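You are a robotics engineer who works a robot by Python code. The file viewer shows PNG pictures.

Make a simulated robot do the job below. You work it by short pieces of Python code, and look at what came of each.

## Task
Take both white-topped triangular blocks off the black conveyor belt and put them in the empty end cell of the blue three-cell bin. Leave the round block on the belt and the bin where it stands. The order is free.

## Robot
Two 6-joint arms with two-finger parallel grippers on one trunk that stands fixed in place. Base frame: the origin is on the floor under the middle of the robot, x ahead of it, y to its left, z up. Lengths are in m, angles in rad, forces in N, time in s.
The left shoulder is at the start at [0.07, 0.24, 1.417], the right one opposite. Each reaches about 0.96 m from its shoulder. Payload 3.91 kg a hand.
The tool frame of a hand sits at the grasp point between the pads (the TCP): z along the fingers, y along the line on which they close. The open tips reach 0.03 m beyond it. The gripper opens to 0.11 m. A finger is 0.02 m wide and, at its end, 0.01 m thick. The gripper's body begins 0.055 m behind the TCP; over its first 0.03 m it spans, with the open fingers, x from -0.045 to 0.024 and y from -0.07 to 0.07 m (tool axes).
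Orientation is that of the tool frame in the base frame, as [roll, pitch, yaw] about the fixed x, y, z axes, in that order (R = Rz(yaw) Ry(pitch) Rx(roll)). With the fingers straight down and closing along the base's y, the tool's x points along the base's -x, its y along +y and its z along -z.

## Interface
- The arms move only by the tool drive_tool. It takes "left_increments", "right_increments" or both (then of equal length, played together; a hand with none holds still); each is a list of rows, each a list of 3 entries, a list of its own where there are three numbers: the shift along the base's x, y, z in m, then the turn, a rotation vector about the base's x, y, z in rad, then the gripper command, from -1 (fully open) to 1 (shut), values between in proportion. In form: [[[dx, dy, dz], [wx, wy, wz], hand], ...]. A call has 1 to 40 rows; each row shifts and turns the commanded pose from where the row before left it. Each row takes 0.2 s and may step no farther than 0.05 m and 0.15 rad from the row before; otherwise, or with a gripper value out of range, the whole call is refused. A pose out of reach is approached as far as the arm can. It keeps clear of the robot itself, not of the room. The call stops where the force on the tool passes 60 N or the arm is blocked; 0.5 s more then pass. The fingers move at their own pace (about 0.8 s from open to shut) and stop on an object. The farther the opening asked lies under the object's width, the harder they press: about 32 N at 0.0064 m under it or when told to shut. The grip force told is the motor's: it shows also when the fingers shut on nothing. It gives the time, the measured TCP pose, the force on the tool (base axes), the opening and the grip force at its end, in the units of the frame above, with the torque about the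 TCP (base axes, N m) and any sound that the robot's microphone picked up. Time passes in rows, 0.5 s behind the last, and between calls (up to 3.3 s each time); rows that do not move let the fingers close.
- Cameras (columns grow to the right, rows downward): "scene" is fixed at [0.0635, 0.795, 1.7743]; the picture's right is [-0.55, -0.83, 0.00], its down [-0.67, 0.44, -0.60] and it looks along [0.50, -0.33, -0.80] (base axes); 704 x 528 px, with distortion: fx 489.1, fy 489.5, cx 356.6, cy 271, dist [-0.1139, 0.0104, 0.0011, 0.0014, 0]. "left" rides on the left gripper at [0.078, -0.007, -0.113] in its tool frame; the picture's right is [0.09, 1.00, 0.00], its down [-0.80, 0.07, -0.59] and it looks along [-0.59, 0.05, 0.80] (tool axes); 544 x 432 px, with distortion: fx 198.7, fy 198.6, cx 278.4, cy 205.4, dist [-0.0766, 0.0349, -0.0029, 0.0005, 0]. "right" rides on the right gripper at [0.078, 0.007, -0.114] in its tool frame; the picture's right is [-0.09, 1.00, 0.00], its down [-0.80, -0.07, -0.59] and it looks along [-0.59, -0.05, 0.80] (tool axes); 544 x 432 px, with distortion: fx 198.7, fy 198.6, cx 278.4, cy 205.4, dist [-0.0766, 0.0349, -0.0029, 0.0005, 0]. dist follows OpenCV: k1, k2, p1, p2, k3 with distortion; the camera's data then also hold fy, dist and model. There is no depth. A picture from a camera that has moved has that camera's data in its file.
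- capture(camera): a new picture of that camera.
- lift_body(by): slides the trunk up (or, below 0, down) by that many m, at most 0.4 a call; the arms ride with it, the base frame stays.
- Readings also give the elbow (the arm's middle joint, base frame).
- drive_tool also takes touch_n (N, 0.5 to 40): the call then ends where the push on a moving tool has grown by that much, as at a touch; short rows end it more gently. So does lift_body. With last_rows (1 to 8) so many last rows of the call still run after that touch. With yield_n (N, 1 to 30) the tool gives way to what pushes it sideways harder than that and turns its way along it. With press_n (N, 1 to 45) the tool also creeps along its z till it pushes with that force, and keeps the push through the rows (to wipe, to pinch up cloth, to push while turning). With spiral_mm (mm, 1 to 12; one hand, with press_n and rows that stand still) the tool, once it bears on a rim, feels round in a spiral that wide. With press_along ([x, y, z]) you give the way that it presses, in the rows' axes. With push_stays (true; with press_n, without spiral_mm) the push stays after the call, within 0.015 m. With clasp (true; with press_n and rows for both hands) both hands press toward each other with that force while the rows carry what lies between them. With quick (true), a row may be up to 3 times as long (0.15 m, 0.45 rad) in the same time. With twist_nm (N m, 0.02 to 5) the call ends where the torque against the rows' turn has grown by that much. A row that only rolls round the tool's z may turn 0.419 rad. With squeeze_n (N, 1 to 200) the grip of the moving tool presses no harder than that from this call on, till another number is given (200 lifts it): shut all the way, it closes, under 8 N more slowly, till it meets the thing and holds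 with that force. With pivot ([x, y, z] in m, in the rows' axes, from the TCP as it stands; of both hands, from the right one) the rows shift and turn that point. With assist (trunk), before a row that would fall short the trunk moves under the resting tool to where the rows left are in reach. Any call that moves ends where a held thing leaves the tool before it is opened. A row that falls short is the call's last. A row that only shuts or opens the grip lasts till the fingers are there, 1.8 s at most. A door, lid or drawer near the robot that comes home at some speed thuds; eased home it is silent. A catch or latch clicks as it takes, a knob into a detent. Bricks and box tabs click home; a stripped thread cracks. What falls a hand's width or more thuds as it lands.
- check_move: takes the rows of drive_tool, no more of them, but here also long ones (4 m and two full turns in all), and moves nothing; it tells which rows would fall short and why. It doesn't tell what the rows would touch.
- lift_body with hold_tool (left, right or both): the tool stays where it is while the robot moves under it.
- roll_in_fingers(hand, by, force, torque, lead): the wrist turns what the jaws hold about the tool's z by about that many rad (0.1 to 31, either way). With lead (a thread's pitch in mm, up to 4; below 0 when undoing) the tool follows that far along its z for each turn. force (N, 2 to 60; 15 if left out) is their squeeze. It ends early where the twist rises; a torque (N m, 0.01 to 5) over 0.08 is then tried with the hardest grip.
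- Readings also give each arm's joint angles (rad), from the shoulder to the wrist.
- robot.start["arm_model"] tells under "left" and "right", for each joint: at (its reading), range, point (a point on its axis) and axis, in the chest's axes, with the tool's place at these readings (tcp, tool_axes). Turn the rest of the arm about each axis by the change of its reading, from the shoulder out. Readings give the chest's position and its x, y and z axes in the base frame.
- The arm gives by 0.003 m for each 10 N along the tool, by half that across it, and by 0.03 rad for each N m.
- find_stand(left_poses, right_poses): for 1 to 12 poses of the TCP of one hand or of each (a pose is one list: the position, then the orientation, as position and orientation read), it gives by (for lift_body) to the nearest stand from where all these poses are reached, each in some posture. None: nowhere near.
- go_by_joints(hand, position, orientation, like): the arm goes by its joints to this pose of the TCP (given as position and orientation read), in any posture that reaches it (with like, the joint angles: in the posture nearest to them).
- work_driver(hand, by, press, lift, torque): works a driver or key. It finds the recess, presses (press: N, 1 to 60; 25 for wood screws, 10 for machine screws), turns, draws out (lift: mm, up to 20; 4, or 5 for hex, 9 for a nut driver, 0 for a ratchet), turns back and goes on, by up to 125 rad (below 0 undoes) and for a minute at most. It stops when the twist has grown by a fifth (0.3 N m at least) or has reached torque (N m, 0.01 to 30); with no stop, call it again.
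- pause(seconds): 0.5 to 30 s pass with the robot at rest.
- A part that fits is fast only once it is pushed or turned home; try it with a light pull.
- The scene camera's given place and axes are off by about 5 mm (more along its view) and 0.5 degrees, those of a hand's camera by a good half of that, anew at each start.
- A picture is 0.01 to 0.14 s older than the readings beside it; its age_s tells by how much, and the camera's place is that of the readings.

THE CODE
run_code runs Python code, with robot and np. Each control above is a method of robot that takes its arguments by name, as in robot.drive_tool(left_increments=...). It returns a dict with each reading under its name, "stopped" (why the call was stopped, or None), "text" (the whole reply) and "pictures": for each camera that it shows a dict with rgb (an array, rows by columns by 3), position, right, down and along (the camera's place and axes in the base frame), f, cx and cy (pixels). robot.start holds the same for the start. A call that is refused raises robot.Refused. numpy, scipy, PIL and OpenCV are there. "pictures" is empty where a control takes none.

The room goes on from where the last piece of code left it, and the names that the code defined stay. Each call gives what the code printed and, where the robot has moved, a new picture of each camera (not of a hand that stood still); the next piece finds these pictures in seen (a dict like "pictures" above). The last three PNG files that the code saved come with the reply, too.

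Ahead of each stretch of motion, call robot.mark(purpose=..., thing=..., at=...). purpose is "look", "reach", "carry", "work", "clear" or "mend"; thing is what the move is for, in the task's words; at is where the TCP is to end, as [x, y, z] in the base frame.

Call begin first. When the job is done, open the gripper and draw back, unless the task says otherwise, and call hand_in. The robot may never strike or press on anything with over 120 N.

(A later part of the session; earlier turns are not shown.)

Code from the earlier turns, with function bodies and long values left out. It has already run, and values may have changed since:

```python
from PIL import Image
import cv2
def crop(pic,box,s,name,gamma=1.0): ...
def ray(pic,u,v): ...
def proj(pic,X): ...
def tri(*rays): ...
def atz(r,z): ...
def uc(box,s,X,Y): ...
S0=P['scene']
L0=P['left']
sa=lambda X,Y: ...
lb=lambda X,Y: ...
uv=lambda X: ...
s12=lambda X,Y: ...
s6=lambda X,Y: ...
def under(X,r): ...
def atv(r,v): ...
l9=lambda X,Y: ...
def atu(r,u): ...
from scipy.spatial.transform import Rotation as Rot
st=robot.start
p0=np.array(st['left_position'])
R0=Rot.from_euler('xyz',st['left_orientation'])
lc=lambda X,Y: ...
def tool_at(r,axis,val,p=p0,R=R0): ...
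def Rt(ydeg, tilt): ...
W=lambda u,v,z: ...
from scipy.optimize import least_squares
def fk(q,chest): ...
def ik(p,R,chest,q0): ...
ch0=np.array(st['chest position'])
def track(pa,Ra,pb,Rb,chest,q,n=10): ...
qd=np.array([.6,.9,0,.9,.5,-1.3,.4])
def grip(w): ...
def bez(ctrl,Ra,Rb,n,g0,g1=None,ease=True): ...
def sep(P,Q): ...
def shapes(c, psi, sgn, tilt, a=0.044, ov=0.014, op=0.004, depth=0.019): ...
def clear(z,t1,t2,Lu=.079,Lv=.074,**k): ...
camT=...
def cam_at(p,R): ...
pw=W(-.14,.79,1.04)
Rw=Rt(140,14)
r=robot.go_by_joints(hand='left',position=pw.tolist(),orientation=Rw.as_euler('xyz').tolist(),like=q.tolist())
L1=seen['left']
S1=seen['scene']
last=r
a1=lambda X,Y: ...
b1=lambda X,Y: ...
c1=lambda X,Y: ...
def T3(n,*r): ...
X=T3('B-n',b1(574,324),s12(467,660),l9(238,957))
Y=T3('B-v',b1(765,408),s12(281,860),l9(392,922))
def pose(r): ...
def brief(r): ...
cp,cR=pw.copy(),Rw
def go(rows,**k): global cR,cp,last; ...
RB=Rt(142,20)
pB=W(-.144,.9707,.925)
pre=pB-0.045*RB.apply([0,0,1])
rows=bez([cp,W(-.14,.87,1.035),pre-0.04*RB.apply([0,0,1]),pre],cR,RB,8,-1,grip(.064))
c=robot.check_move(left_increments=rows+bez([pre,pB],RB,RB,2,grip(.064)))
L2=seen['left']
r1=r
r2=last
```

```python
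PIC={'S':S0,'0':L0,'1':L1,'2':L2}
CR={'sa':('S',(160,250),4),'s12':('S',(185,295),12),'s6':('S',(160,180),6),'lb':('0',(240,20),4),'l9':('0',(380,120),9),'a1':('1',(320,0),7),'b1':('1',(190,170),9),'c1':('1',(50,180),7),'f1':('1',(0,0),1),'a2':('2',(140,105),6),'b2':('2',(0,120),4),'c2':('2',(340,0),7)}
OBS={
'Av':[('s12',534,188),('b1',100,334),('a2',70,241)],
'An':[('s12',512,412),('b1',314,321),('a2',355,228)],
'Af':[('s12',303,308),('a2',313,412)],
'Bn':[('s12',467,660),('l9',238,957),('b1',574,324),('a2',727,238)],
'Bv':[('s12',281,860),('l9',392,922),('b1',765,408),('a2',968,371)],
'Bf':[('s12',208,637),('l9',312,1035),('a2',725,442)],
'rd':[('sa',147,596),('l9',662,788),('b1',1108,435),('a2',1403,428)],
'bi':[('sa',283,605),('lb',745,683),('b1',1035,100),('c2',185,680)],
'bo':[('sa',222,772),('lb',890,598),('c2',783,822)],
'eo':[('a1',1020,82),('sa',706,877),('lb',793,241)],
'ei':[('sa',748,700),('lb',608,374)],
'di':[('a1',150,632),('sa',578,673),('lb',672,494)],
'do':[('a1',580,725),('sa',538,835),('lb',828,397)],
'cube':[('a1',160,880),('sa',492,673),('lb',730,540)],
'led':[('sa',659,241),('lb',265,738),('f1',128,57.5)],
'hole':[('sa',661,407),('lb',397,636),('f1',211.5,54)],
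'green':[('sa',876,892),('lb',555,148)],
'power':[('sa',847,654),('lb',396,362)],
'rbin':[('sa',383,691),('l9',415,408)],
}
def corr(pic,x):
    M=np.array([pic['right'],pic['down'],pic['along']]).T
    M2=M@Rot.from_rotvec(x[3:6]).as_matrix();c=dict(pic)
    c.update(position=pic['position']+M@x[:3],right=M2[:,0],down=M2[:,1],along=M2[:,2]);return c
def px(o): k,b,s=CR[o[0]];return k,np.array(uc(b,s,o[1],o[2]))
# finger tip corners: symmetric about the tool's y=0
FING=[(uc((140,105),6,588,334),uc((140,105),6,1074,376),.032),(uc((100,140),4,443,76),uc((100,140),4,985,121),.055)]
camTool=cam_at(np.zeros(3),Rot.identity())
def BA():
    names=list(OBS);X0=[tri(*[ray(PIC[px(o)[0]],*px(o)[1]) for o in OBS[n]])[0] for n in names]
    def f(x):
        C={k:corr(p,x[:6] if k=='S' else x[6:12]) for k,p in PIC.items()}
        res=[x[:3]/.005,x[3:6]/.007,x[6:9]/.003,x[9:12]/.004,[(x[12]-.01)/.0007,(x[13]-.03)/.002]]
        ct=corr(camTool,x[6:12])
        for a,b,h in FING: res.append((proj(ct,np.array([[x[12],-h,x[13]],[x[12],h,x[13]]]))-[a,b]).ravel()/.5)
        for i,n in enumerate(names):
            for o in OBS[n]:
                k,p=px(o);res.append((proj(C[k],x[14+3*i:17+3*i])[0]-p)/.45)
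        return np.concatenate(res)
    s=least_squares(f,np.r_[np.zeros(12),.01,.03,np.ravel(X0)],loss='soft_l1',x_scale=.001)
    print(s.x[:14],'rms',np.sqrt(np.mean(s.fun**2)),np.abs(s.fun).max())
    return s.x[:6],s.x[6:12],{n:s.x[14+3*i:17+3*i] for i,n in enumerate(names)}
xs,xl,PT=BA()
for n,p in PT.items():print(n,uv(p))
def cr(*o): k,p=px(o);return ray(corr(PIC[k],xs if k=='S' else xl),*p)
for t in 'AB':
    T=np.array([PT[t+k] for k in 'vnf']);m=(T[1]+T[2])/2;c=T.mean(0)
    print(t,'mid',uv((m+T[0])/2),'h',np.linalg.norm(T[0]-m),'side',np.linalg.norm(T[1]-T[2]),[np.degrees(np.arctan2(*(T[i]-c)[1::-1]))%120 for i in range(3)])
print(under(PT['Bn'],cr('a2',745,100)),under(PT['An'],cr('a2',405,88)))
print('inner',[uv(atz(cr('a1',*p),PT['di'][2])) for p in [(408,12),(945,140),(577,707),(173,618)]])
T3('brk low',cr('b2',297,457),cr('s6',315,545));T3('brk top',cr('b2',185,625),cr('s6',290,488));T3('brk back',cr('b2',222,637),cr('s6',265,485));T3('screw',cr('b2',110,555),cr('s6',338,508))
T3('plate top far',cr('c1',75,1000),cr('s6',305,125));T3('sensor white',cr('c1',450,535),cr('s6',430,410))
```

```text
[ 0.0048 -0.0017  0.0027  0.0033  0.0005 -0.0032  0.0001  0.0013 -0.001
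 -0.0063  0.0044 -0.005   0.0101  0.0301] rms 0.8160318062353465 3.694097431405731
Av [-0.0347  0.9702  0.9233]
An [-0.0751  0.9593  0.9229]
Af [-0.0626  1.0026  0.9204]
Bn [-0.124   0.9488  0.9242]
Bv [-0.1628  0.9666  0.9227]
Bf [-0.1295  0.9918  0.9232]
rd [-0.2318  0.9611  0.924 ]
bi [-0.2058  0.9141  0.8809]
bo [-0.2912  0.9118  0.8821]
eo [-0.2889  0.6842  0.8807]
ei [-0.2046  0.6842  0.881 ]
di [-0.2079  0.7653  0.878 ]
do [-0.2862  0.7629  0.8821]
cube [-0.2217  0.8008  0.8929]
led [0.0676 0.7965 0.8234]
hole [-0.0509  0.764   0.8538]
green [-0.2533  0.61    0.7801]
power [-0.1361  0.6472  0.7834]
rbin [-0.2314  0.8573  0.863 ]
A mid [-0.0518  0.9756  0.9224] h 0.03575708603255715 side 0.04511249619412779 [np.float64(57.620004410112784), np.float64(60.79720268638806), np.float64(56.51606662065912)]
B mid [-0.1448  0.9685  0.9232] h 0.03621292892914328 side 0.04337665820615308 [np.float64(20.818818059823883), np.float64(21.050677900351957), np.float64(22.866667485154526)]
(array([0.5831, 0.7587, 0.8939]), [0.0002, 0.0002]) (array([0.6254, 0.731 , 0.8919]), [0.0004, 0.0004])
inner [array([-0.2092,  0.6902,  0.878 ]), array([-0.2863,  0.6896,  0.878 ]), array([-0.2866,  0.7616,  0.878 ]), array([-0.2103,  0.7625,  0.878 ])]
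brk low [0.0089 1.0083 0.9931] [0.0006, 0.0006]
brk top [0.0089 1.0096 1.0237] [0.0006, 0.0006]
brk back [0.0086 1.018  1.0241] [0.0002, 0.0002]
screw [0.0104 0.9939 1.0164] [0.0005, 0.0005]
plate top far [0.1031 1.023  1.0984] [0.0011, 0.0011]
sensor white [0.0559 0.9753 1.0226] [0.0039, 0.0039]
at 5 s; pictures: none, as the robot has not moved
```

```python
c=robot.capture(camera='left');print(c['text']);Lc=c['pictures']['left']
for pic,rr in ((L0,st),(L1,r1),(L2,r2),(Lc,r2)):
    e=cam_at(*pose(rr));print(pic['position'],e['position'],pic['along'],e['along'],pic['age_s'])
print(np.abs(Lc['rgb'].astype(int)-L2['rgb']).mean())
for n in ('Bn','Bv','rd','bi','Av','An'):
    O={px(o)[0]:ray(PIC[px(o)[0]],*px(o)[1]) for o in OBS[n]}
    ks=list(O)
    for i in range(len(ks)):
        for j in range(i): T3(n+' '+ks[j]+ks[i],O[ks[i]],O[ks[j]])
for n in OBS:
    print(n,[(px(o)[0],(proj(corr(PIC[px(o)[0]],xs if px(o)[0]=='S' else xl),PT[n])[0]-px(o)[1]).round(1).tolist()) for o in OBS[n]])
```

```text
taken
[0.2796 0.4044 1.2835] [0.2796 0.4044 1.2835] [ 0.5918  0.0511 -0.8045] [ 0.5918  0.0511 -0.8045] 0.051
[0.3994 0.5727 1.1301] [0.3993 0.5729 1.1327] [ 0.4522  0.6241 -0.6372] [ 0.4552  0.6237 -0.6354] 0.051
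[0.5119 0.6814 1.0485] [0.5114 0.6809 1.0494] [ 0.4716  0.6859 -0.5542] [ 0.4747  0.6836 -0.5544] 0.041
[0.5119 0.6814 1.0485] [0.5114 0.6809 1.0494] [ 0.4716  0.6859 -0.5542] [ 0.4747  0.6836 -0.5544] 0.041
6.804039295116195
Bn S0 [-0.1229  0.9592  0.9098] [0.0004, 0.0004]
Bn S1 [-0.1221  0.9597  0.9091] [0.0007, 0.0007]
Bn 01 [-0.1217  0.9469  0.9199] [0.0001, 0.0001]
Bn S2 [-0.1236  0.9585  0.9102] [0.0003, 0.0003]
Bn 02 [-0.1231  0.9575  0.9113] [0.0006, 0.0006]
Bn 12 [-0.1226  0.9556  0.9131] [0.001, 0.001]
Bv S0 [-0.163   0.9776  0.9077] [0.0007, 0.0007]
Bv S1 [-0.1632  0.9771  0.91  ] [0.0014, 0.0014]
Bv 01 [-0.1566  0.9376  0.9399] [0.001, 0.001]
Bv S2 [-0.165   0.9756  0.9109] [0.0001, 0.0001]
Bv 02 [-0.1625  0.9708  0.9146] [0.0014, 0.0014]
Bv 12 [-0.1611  0.9655  0.9206] [0.0008, 0.0008]
rd S0 [-0.2336  0.9723  0.9115] [0.0004, 0.0004]
rd S1 [-0.2334  0.9726  0.9111] [0.0002, 0.0002]
rd 01 [-0.2358  0.9786  0.9064] [0.0, 0.0]
rd S2 [-0.2359  0.9685  0.9164] [0.002, 0.002]
rd 02 [-0.2307  0.9606  0.9211] [0.0009, 0.0009]
rd 12 [-0.2281  0.958   0.9236] [0.0012, 0.0012]
bi S0 [-0.2081  0.9233  0.8672] [0.0003, 0.0003]
bi S1 [-0.2075  0.924   0.8658] [0.0005, 0.0005]
bi 01 [-0.2079  0.9253  0.8653] [0.0005, 0.0005]
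bi S2 [-0.2098  0.9196  0.8704] [0.0022, 0.0022]
bi 02 [-0.2059  0.9145  0.8764] [0.0006, 0.0006]
bi 12 [-0.2038  0.9129  0.8797] [0.001, 0.001]
Av S1 [-0.0299  0.9814  0.9088] [0.002, 0.002]
Av S2 [-0.0285  0.9811  0.9079] [0.0028, 0.0028]
Av 12 [-0.0307  0.9738  0.9159] [0.0001, 0.0001]
An S1 [-0.0726  0.9704  0.9069] [0.0023, 0.0023]
An S2 [-0.0705  0.972   0.9036] [0.0026, 0.0026]
An 12 [-0.0715  0.9653  0.9128] [0.0004, 0.0004]
Av [('S', [-0.2, 0.2]), ('1', [0.1, 0.0]), ('2', [-0.1, -0.0])]
An [('S', [-0.2, -1.0]), ('1', [-0.2, 0.4]), ('2', [0.3, -0.3])]
Af [('S', [0.0, -0.6]), ('2', [0.2, -0.1])]
Bn [('S', [-0.3, 0.1]), ('0', [0.4, 0.0]), ('1', [0.2, 0.7]), ('2', [-0.2, -0.4])]
Bv [('S', [-0.2, -0.6]), ('0', [0.4, 0.1]), ('1', [0.1, -0.3]), ('2', [0.0, -0.1])]
Bf [('S', [0.2, 0.5]), ('0', [-0.9, -0.7]), ('2', [-0.1, 0.6])]
rd [('S', [0.5, 0.2]), ('0', [-0.1, -0.0]), ('1', [0.6, 0.2]), ('2', [-0.2, 0.1])]
bi [('S', [-0.2, -0.5]), ('0', [-0.2, -0.0]), ('1', [0.5, -0.2]), ('2', [0.0, 0.0])]
bo [('S', [0.5, 0.2]), ('0', [1.7, 0.9]), ('2', [-0.2, -0.1])]
eo [('1', [0.1, 0.0]), ('S', [0.2, 0.3]), ('0', [-0.0, 0.5])]
ei [('S', [-0.2, -0.2]), ('0', [-0.0, -0.4])]
di [('1', [0.4, 0.1]), ('S', [-0.1, 0.0]), ('0', [-1.2, 0.3])]
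do [('1', [-0.1, -0.1]), ('S', [-0.2, -0.3]), ('0', [0.2, -0.5])]
cube [('1', [-0.0, 0.4]), ('S', [0.4, 0.2]), ('0', [-0.2, -0.0])]
led [('S', [-0.1, 0.4]), ('0', [0.0, -0.2]), ('1', [-0.3, 0.1])]
hole [('S', [0.2, 0.3]), ('0', [0.1, -0.1]), ('1', [-0.2, 0.1])]
green [('S', [0.1, 0.1]), ('0', [0.0, 0.1])]
power [('S', [-0.1, -0.1]), ('0', [-0.0, -0.2])]
rbin [('S', [-0.0, -0.0]), ('0', [0.0, -0.1])]
at 5 s; pictures: none, as the robot has not moved
```

```python
def finger_pts(p,R,w):
    out=[]
    for s in (1,-1):
        for (y0,y1,z0,z1) in ((0,.01,.004,.03),(0,.016,-.04,.004)):
            out.append(p+R.apply([[x,s*(w/2+y),z] for x in(-.01,.01) for y in(y0,y1) for z in (z0,z1)]))
    return out
E=[(i,j) for i in range(8) for j in range(i) if bin(i^j).count('1')==1]
def overlay(pic,cam,box,s,boxes,g=.6):
    im=(pic['rgb'][box[1]:box[3],box[0]:box[2]]/255.)**g
    im=cv2.resize((im*255).astype(np.uint8),None,fx=s,fy=s,interpolation=cv2.INTER_CUBIC);o=im.copy()
    for b in boxes:
        q=((proj(cam,b)-box[:2]+.5)*s-.5).round().astype(int)
        for i,j in E: cv2.line(o,tuple(q[i]),tuple(q[j]),(255,60,60),1)
    return np.hstack([im,o])
def avg(cam,n=6):
    ps=[robot.capture(camera=cam)['pictures'][cam] for _ in range(n)]
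    p=dict(ps[0]);p['rgb']=np.mean([x['rgb'] for x in ps],0).round().astype(np.uint8);return p
S2=avg('scene',4)
Image.fromarray(overlay(S2,S2,(185,340,230,390),16,finger_pts(cp,cR,.064)[:2])).save('a.png')
Image.fromarray(overlay(S1,S1,(260,300,310,395),12,finger_pts(pw,Rw,.11))).save('b.png')
Image.fromarray(overlay(S0,S0,(405,255,445,315),16,finger_pts(p0,R0,.11)[:2])).save('c.png')
print(uv(cp),uv(pose(r2)[0]))
```

```text
[-0.1421  0.9554  0.9673] [-0.1401  0.9547  0.9679]
at 5 s; pictures: a.png, b.png, c.png
```

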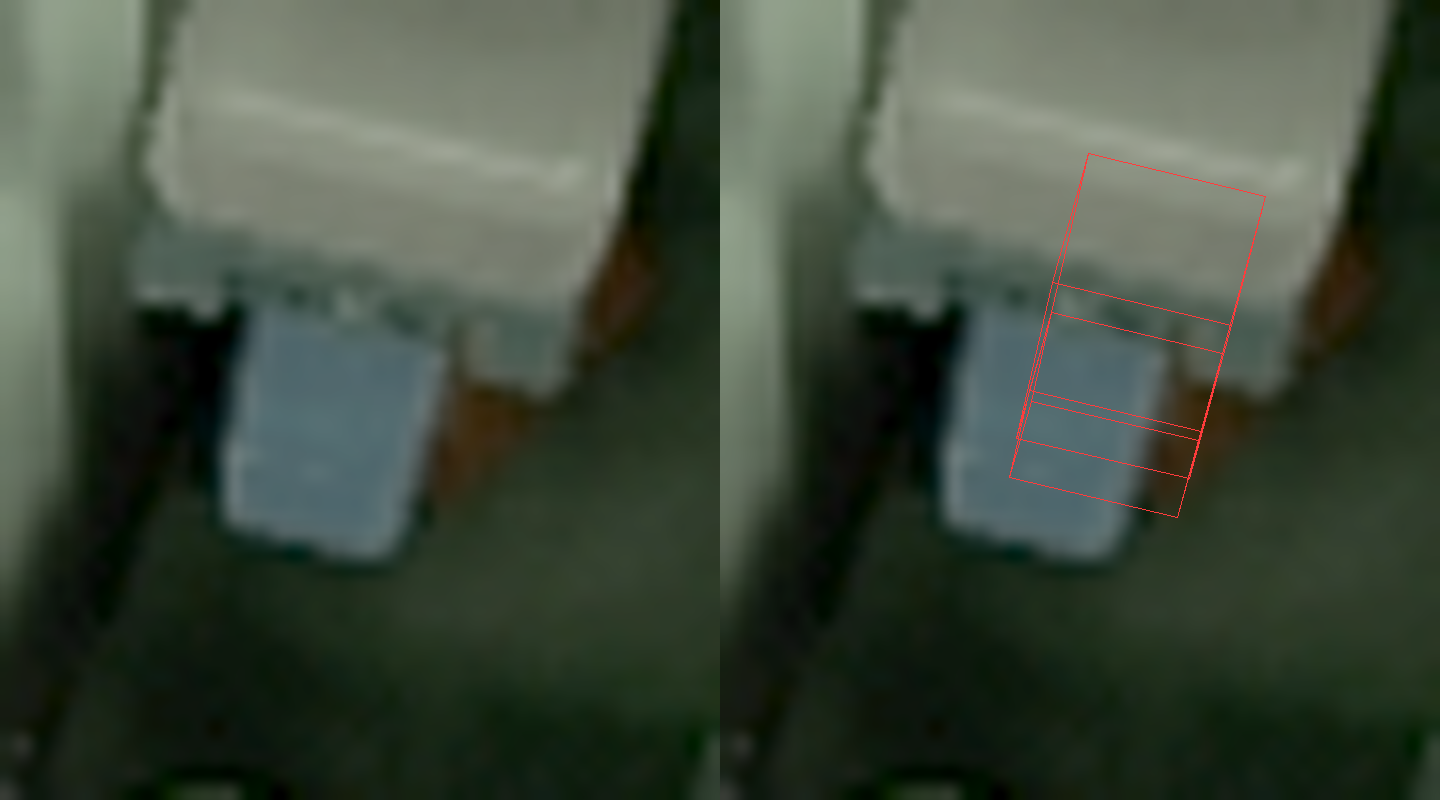

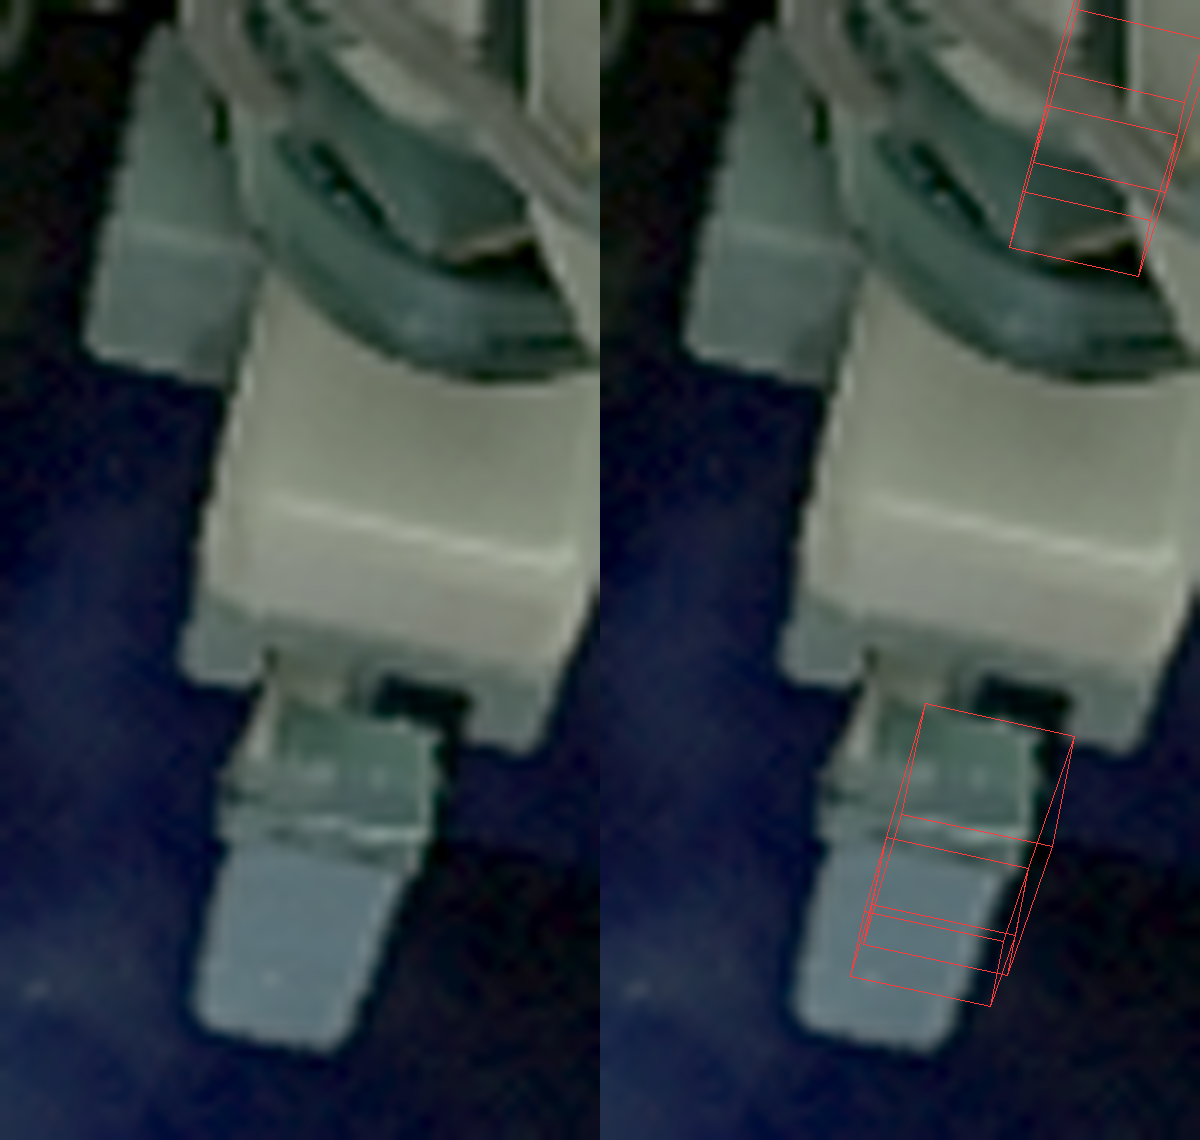

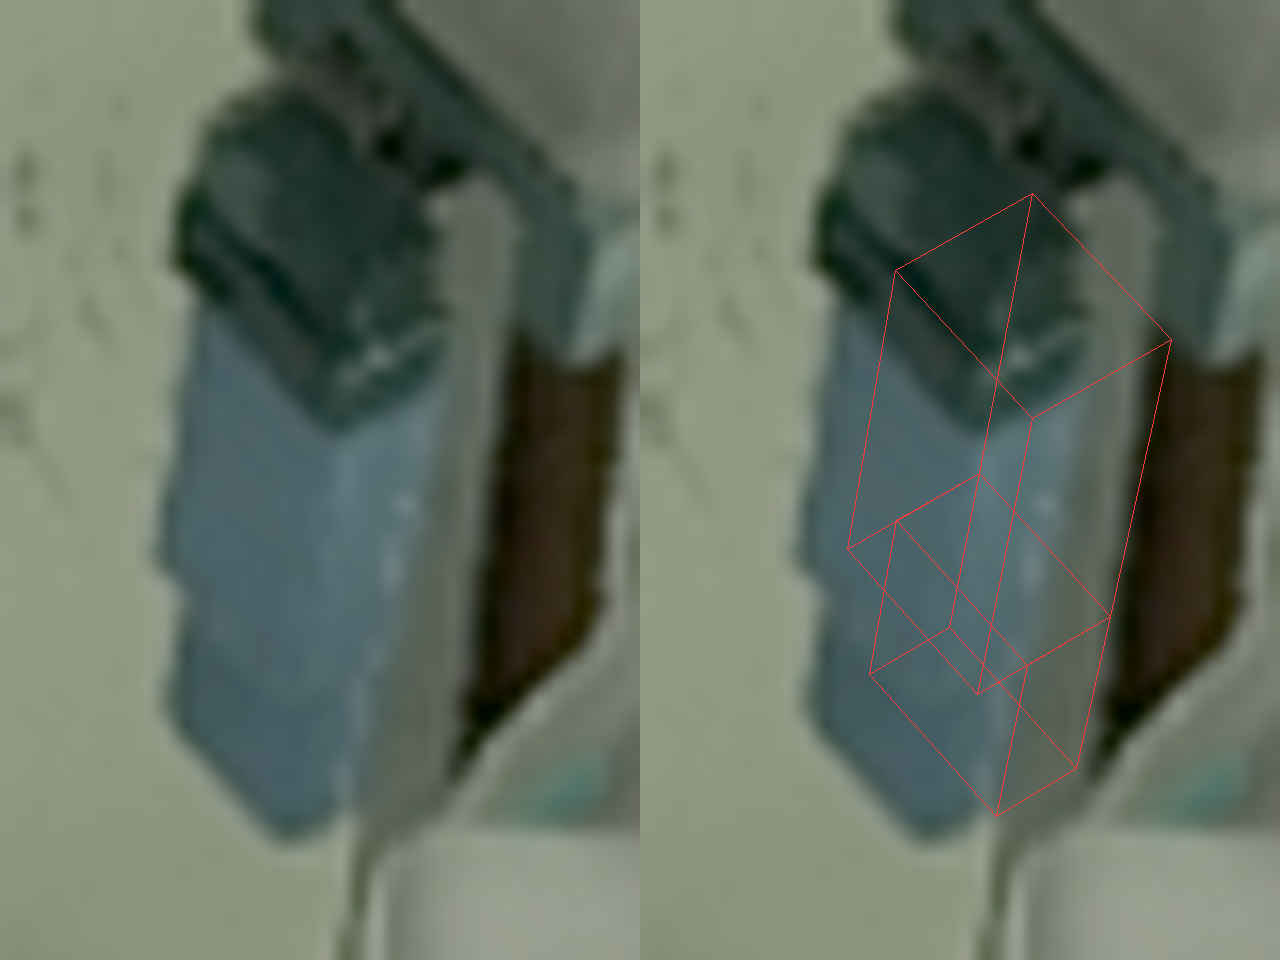

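```python
POSE={'0':pose(st),'1':pose(r1),'2':pose(r2)}
CMD={'0':pose(st),'1':(pw,Rw),'2':(cp.copy(),cR)}
def tool_from_cam(pic):
    M=np.array([pic['right'],pic['down'],pic['along']]).T;M0=np.array([camT['r'],camT['d'],camT['a']]).T
    R=Rot.from_matrix(M@M0.T);return pic['position']-R.apply(camT['p']),R
def mean_pose(*ps): return np.mean([p[0] for p in ps],0),Rot.concatenate([p[1] for p in ps]).mean()
for k in POSE: print(k,uv(POSE[k][0]),uv(CMD[k][0]),uv(tool_from_cam(PIC[k])[0]))
MP={k:mean_pose(POSE[k],CMD[k],tool_from_cam(PIC[k])) for k in POSE}
SF=[('2',[-.01,.042,.03],uc((185,340),16,217,528)),('2',[.01,.042,.03],uc((185,340),16,392,566)),
    ('1',[-.01,.065,.03],uc((260,300),12,192,1022)),('1',[.01,.065,.03],uc((260,300),12,338,1054)),
    ('0',[-.01,.065,.03],uc((405,255),16,163,712)),('0',[.01,.065,.03],uc((405,255),16,287,852))]
def BA():
    names=list(OBS);X0=[PT[n] if n in PT else tri(*[ray(PIC[px(o)[0]],*px(o)[1]) for o in OBS[n]])[0] for n in names]
    ks=list(MP);N=14+6*len(ks)
    def unpack(x):
        TP={k:(MP[k][0]+x[14+6*i:17+6*i],Rot.from_rotvec(x[17+6*i:20+6*i])*MP[k][1]) for i,k in enumerate(ks)}
        C={k:corr(cam_at(*TP[k]),x[6:12]) for k in ks};C['S']=corr(S0,x[:6])
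        return TP,C,{n:x[N+3*i:N+3+3*i] for i,n in enumerate(names)}
    by={k:[(n,px(o)[1]) for n in names for o in OBS[n] if px(o)[0]==k] for k in ks+['S']}
    def f(x):
        TP,C,X=unpack(x)
        res=[x[:3]/.005,x[3:6]/.007,x[6:9]/.003,x[9:12]/.005,[(x[12]-.01)/.0007,(x[13]-.03)/.001]]
        for i in range(len(ks)): res+=[x[14+6*i:17+6*i]/.0007,x[17+6*i:20+6*i]/.002]
        ct=corr(camTool,x[6:12])
        for a,b,h in FING: res.append((proj(ct,np.array([[x[12],-h,x[13]],[x[12],h,x[13]]]))-[a,b]).ravel()/.5)
        for k,t,p in SF: res.append((proj(C['S'],TP[k][0]+TP[k][1].apply(t))[0]-p)/.5)
        for k,l in by.items():
            if l: res.append((proj(C[k],np.array([X[n] for n,_ in l]))-[p for _,p in l]).ravel()/.45)
        for g in (['Av','An','Af','Bv','Bn','Bf','rd'],[n for n in names if n in('bi','bo','eo','ei','di','do') or n.startswith('in')]):
            z=np.array([X[n][2] for n in g]);res.append((z-z.mean())/.0003)
        return np.concatenate(res)
    s=least_squares(f,np.r_[np.zeros(12),.01,.03,np.zeros(N-14),np.ravel(X0)],loss='soft_l1',x_scale=.001)
    sd=np.sqrt(np.diag(np.linalg.inv(s.jac.T@s.jac)))
    print(s.x[:14],'rms',np.sqrt(np.mean(s.fun**2)),np.abs(s.fun).max(),'sd',sd[N:N+3])
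    return (s.x[:6],s.x[6:12])+unpack(s.x)
xs,xl,TP,CAM,PT=BA()
for k in TP: print(k,uv(TP[k][0]))
for n,p in PT.items():print(n,uv(p))
def cr(*o): k,p=px(o);return ray(CAM[k],*p)
def tri_info(T):
    m=(T[1]+T[2])/2;c=T.mean(0)
    print('mid',uv((m+T[0])/2),'h',np.linalg.norm(T[0]-m),'side',np.linalg.norm(T[1]-T[2]),np.array([np.degrees(np.arctan2(*(T[i]-c)[1::-1]))%120 for i in range(3)]))
for t in 'AB':
    tri_info(np.array([PT[t+k] for k in 'vnf']))
    tri_info(np.array([atz(cr(*OBS[t+k][-1]),PT['Bn'][2]) for k in 'vnf']))
print(under(PT['Bn'],cr('a2',745,100)),under(PT['An'],cr('a2',405,88)))
print('inner',[uv(atz(cr('a1',*p),PT['di'][2])) for p in [(408,12),(945,140),(577,707),(173,618)]])
```

```text
0 [-0.0377  0.5443  1.1683] [-0.0377  0.5443  1.1683] [-0.0377  0.5443  1.1683]
1 [-0.1391  0.7908  1.0402] [-0.14  0.79  1.04] [-0.1392  0.7904  1.0374]
2 [-0.1401  0.9547  0.9679] [-0.1421  0.9554  0.9673] [-0.1407  0.9553  0.967 ]
[ 0.0053 -0.0017  0.0058  0.003   0.0023  0.0021  0.0003  0.0024 -0.002
 -0.0017  0.0021 -0.0016  0.0102  0.0294] rms 0.7232823976487226 3.263498401740378 sd [0.0014 0.001  0.0015]
0 [-0.0376  0.5446  1.1686]
1 [-0.1401  0.7903  1.039 ]
2 [-0.1405  0.9549  0.9674]
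Av [-0.0352  0.9671  0.9265]
An [-0.0753  0.9559  0.9265]
Af [-0.0639  0.9958  0.9264]
Bn [-0.1235  0.9468  0.9265]
Bv [-0.1616  0.9633  0.9264]
Bf [-0.1288  0.9884  0.9265]
rd [-0.2303  0.9592  0.9265]
bi [-0.2044  0.9121  0.8846]
bo [-0.2893  0.9106  0.8846]
eo [-0.2886  0.6838  0.8846]
ei [-0.2047  0.6834  0.8846]
di [-0.2079  0.7632  0.8846]
do [-0.2859  0.7624  0.8847]
cube [-0.2212  0.7993  0.8968]
led [0.0667 0.7939 0.8274]
hole [-0.0513  0.7624  0.8569]
green [-0.2537  0.6099  0.7845]
power [-0.1369  0.6464  0.787 ]
rbin [-0.2305  0.8555  0.8668]
mid [-0.0524  0.9715  0.9265] h 0.03552678399805708 side 0.041507072266148484 [60.7006 59.8019 59.2118]
mid [-0.0525  0.9714  0.9265] h 0.03516200379601623 side 0.040719727927561886 [60.4309 59.4384 59.2867]
mid [-0.1439  0.9654  0.9265] h 0.035745245277038484 side 0.04189780171208677 [21.8478 21.7893 22.5302]
mid [-0.1439  0.9653  0.9265] h 0.03544223149698305 side 0.04045210997759501 [21.4367 22.1895 21.6124]
(array([0.582 , 0.7569, 0.8964]), [0.0002, 0.0002]) (array([0.6228, 0.7288, 0.896 ]), [0.0004, 0.0004])
inner [array([-0.2085,  0.6894,  0.8846]), array([-0.2844,  0.6891,  0.8846]), array([-0.2842,  0.7599,  0.8846]), array([-0.2093,  0.7606,  0.8846])]
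at 5 s; pictures: none, as the robot has not moved
```

```python
def grasp_pose(mid,R,tilt,ov=.015):
    zt=R.apply([0,0,1]);fw=np.r_[zt[:2],0];fw/=np.linalg.norm(fw)
    return mid+fw*ov/2*np.tan(np.radians(tilt))-[0,0,ov]-0.03*zt
midB=W(-.1439,.9654,.9265)
pB=grasp_pose(midB,RB,20);print(uv(pB))
tgt=pB-0.5*(TP['2'][0]-cp)
robot.mark(purpose='reach',thing='near white-topped triangular block',at=pB.tolist())
rows=bez([cp,tgt],cR,RB,4,grip(.064),grip(.056))+[[[0,0,0],[0,0,0],grip(.056)],[[0,0,0],[0,0,0],1.0]]
go(rows,squeeze_n=15)
L3=avg('left',4);r3=last
crop(L3,(200,120,360,240),7,'a.png',.6)
```

```text
[-0.143   0.9579  0.9397]
stopped None uv [-0.1432  0.9581  0.9394] ori [ 179.8   19.7 -128.2] F [-1.6, -0.7, 0.2] M [0.03, 0.03, -0.04] w 0.0332 gf 12.6 q [0.541, 0.782, 0.0, 0.731, 0.525, -1.136, 0.382] chest [0.0048, 0.0016, 1.4157] {'left_mean force': [-0.01, -0.05, 0.2], 'right_mean force': [-0.24, 0.01, 0.15], "left joints allow a turn about the tool's z of": [3.316, -2.618]}
at 8 s; pictures: scene, left, a.png
```

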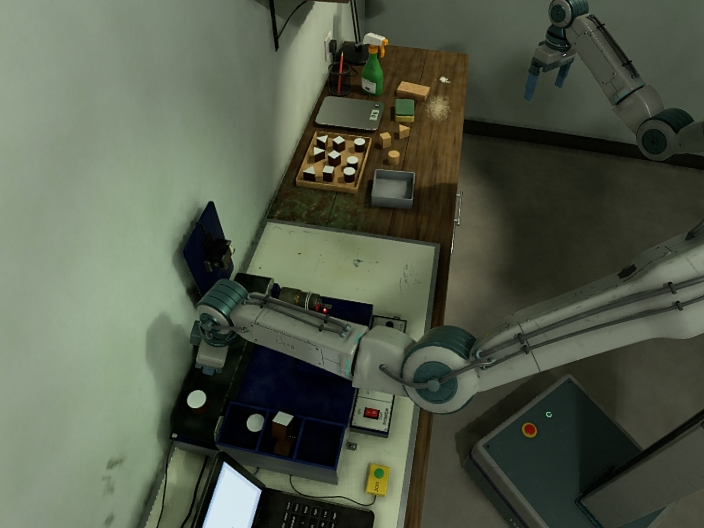

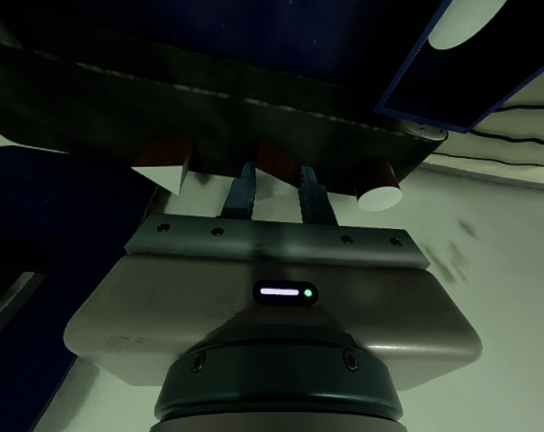

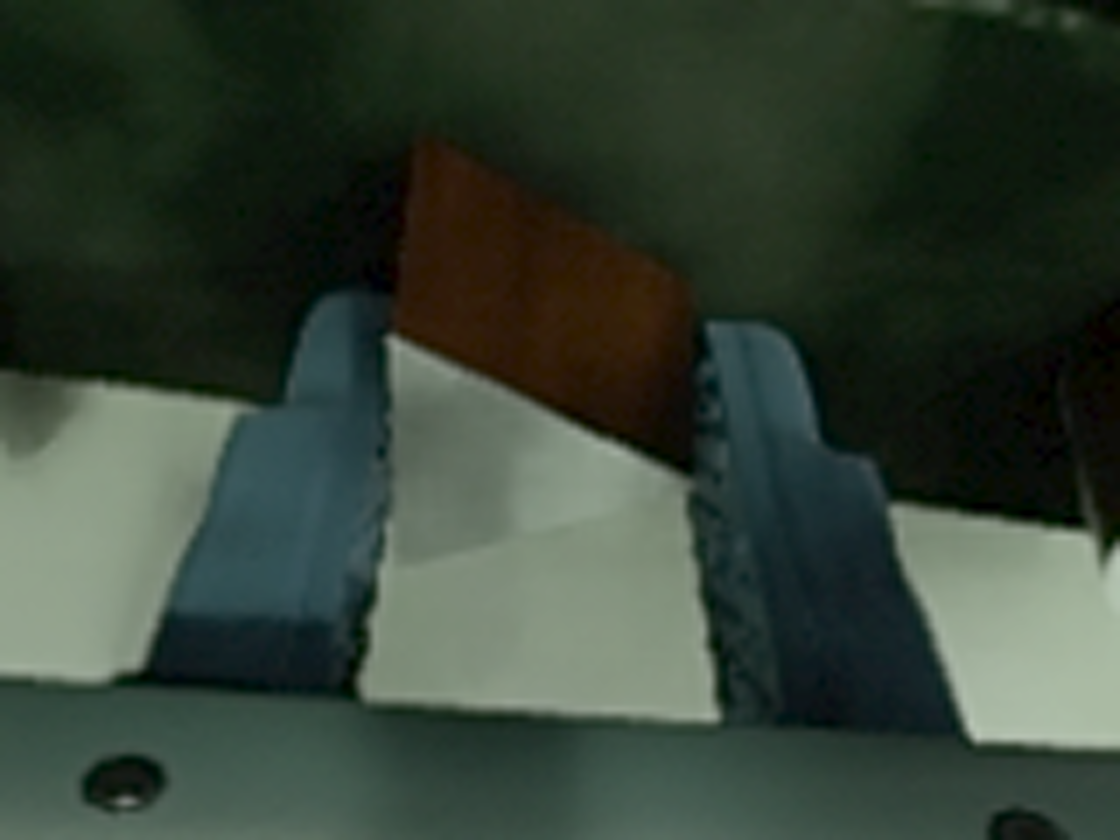

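```python
def addview(k,pic,r):
    PIC[k]=pic;MP[k]=mean_pose(pose(r),(cp.copy(),cR),tool_from_cam(pic));print(uv(pose(r)[0]),uv(cp),uv(tool_from_cam(pic)[0]))
    TP[k]=MP[k];CAM[k]=corr(cam_at(*MP[k]),xl)
addview('3',L3,r3);CR['a3']=('3',(200,120),7)
Tg=np.array([atz(cr('a3',*p),.9265) for p in [(700,486),(386,331),(392,572)]]);tri_info(Tg);print([uv(t) for t in Tg]);print(under(Tg[1],cr('a3',420,132)))
RC=Rt(135,20)
placeB=grasp_pose(W(-.2466,.7125,.8668),RC,20);print(uv(placeB))
up=placeB+[0,0,.06]
for dz in (0,.028):
    for nm,p,R in (('up',up,RC),('A25',grasp_pose(W(-.0524,.9715,.9265),Rt(120,25),25),Rt(120,25)),('A30',grasp_pose(W(-.0524,.9715,.9265),Rt(120,30),30),Rt(120,30))):
        print(dz,nm,*ik(p+[0,0,.006],R,ch0+[0,0,dz],qd))
rows=bez([cp,cp+W(0,-.01,.06),W(-.12,.70,.95),up],cR,RC,12,1)
print(robot.check_move(left_increments=rows+bez([up,placeB],RC,RC,3,1))['text'])
crop(L3,(120,90,480,230),4,'a.png',.6)
```

```text
[-0.1432  0.9581  0.9394] [-0.1438  0.9582  0.9397] [-0.1432  0.9586  0.9393]
mid [-0.1442  0.9662  0.9265] h 0.034827223331579574 side 0.042000001533742726 [22.6759 21.1874 23.3198]
[array([-0.1615,  0.9639,  0.9265]), array([-0.1244,  0.9477,  0.9265]), array([-0.1296,  0.9894,  0.9265])]
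(array([0.5819, 0.7584, 0.8955]), [0.0004, 0.0004])
[-0.2466  0.705   0.88  ]
0 up [-0.9522  1.5708  0.      1.7003  0.7815 -0.5408  1.5227] 0.01866052662342324
0 A25 [ 0.5883  0.6915  0.      0.7426  0.5462 -1.0408  0.037 ] 3.757242901413145e-15
0 A30 [ 0.5135  0.7006  0.      0.826   0.5566 -0.9614  0.0843] 1.5094130162533295e-09
0.028 up [-0.8656  1.4381  0.      1.6813  0.7888 -0.5853  1.3706] 6.314905760132086e-10
0.028 A25 [ 0.6167  0.6649  0.      0.6344  0.5389 -0.9624 -0.0064] 8.334890702455477e-12
0.028 A30 [ 0.5373  0.6723  0.      0.7275  0.5516 -0.8882  0.0418] 1.152588569672884e-13
left hand would fall short: row 10, 11, 12 (row 10: the arm can't take that pose from this posture; short by 0.007 m and 0.0 rad; another posture of the arm reaches the last pose; with assist the robot looks for a place from which the rows are in reach)
at 8 s; pictures: scene, a.png
```

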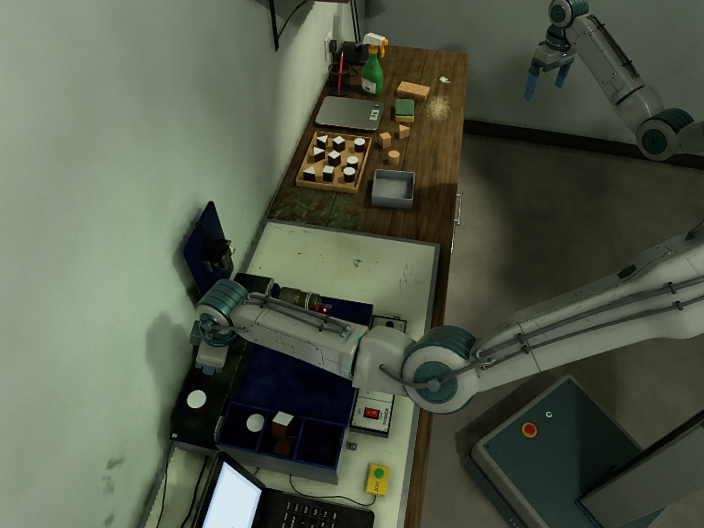

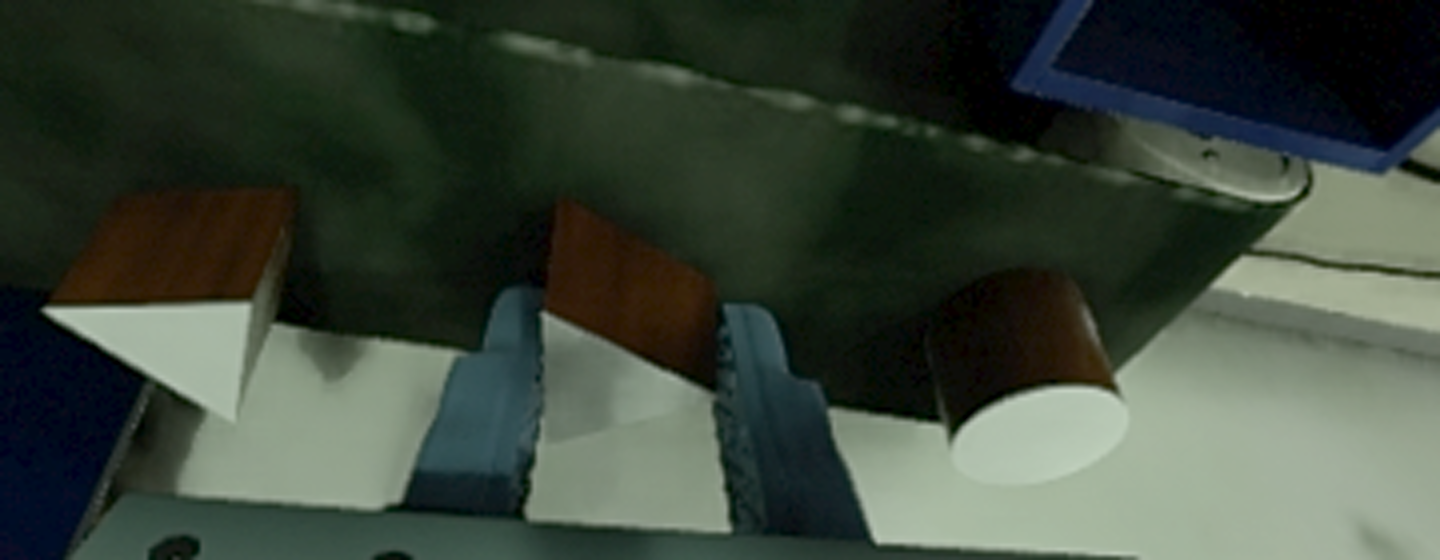

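```python
CR['w3']=('3',(120,90),4)
OBS['Av'].append(('w3',40,307));OBS['An'].append(('w3',251,300));OBS['Af'].append(('w3',235,426));OBS['rd'].append(('w3',1039,435));OBS['bi'].append(('w3',1010,90));OBS['bo'].append(('w3',1384,173))
inhandB=TP['3'][1].inv().apply(Tg-TP['3'][0])
hov=placeB+W(0,.016,.06)
robot.mark(purpose='carry',thing='near white-topped triangular block',at=placeB.tolist())
last=robot.lift_body(by=0.027);brief(last);cp=cp+[0,0,.027]
rows=bez([cp,cp+W(0,-.1,.01),W(-.13,.725,.95),hov],cR,RC,13,1)
c=robot.check_move(left_increments=rows+bez([hov,placeB+[0,0,.035],placeB],RC,RC,4,1))['text'];print(c)
q=np.array(last['left_joint angles']);p=cp.copy();R=cR
for d,w,g in rows:
    p=p+d;R=Rot.from_rotvec(w)*R;q,e=ik(p+[0,0,.006],R,ch0+[0,0,.027],q);print(uv(p),q.round(2),round(e,4))
```

```text
stopped None uv [-0.1433  0.9587  0.966 ] ori [ 179.8   19.7 -128.2] F [0.3, 0.1, -0.1] M [0.02, -0.03, 0.03] w 0.0332 gf 12.9 q [0.539, 0.782, 0.0, 0.735, 0.525, -1.138, 0.386] chest [0.0061, 0.002, 1.4425] {}
every row is in reach
[-0.1437  0.9475  0.9676] [ 0.49  0.79  0.    0.79  0.54 -1.15  0.41] 0.0
[-0.1436  0.9314  0.9685] [ 0.41  0.81  0.    0.9   0.57 -1.18  0.47] 0.0
[-0.1433  0.9104  0.9689] [ 0.32  0.83  0.    1.02  0.61 -1.2   0.53] 0.0
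[-0.1434  0.8852  0.9684] [ 0.21  0.86  0.    1.15  0.64 -1.21  0.6 ] 0.0
[-0.1443  0.8569  0.9667] [ 0.1   0.9   0.    1.27  0.68 -1.21  0.68] 0.0
[-0.1472  0.8268  0.9638] [-0.01  0.94  0.    1.38  0.71 -1.19  0.76] 0.0
[-0.1533  0.7966  0.9598] [-0.13  0.98  0.    1.49  0.73 -1.15  0.85] 0.0
[-0.1642  0.7688  0.9549] [-0.26  1.04  0.    1.57  0.76 -1.09  0.93] 0.0
[-0.1807  0.7464  0.95  ] [-0.38  1.11  0.    1.62  0.78 -1.    1.01] 0.0
[-0.2007  0.7318  0.9457] [-0.51  1.19  0.    1.65  0.81 -0.9   1.08] 0.0
[-0.2202  0.7245  0.9428] [-0.62  1.26  0.    1.65  0.83 -0.8   1.13] 0.0
[-0.236   0.7217  0.941 ] [-0.7   1.33  0.    1.65  0.85 -0.71  1.18] 0.0
[-0.2466  0.721   0.94  ] [-0.77  1.37  0.    1.64  0.86 -0.64  1.21] 0.0
at 10 s; pictures: scene, right, left
```

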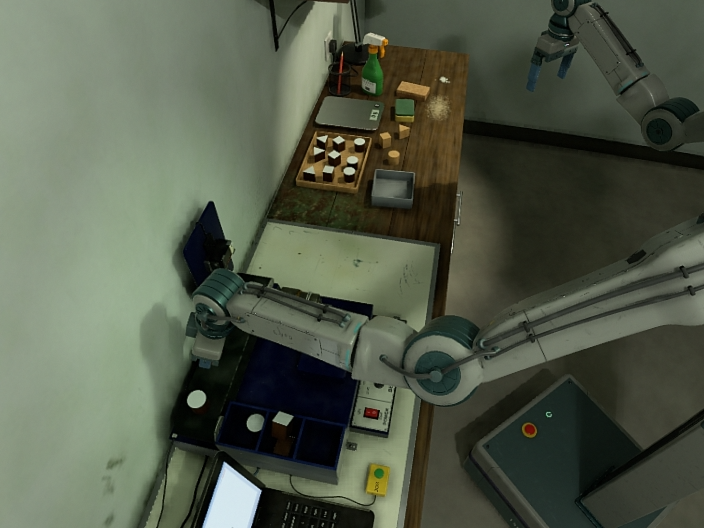

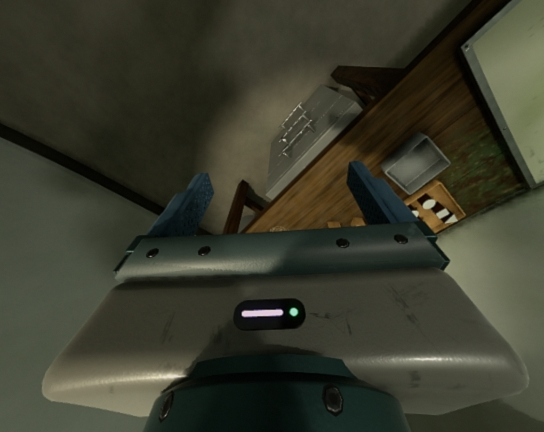

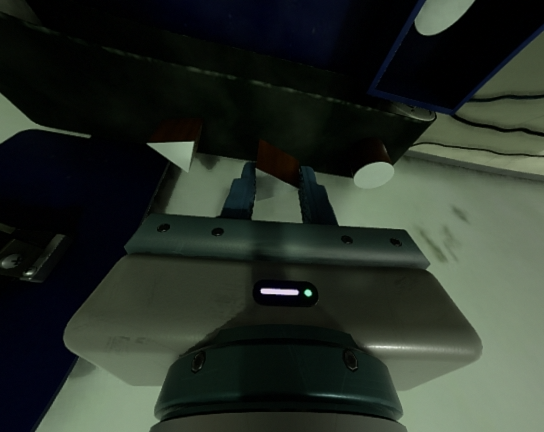

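```python
go(rows)
L4=avg('left',6);r4=last;S4=avg('scene',3);addview('4',L4,r4)
crop(L4,(190,80,370,235),7,'a.png',.5)
crop(S4,(270,390,370,490),9,'b.png',.55)
```

```text
stopped None uv [-0.2451  0.7191  0.9375] ori [ 179.9   19.9 -134.6] F [0.0, 0.1, 1.0] M [0.0, -0.01, 0.01] w 0.0332 gf 13.2 q [-0.764, 1.361, 0.0, 1.644, 0.836, -0.649, 1.232] chest [0.0043, 0.0013, 1.4427] {"left joints allow a turn about the tool's z of": [4.189, -1.745]}
[-0.2451  0.7191  0.9375] [-0.2466  0.721   0.94  ] [-0.2455  0.7206  0.9375]
at 13 s; pictures: scene, left, a.png, b.png
```

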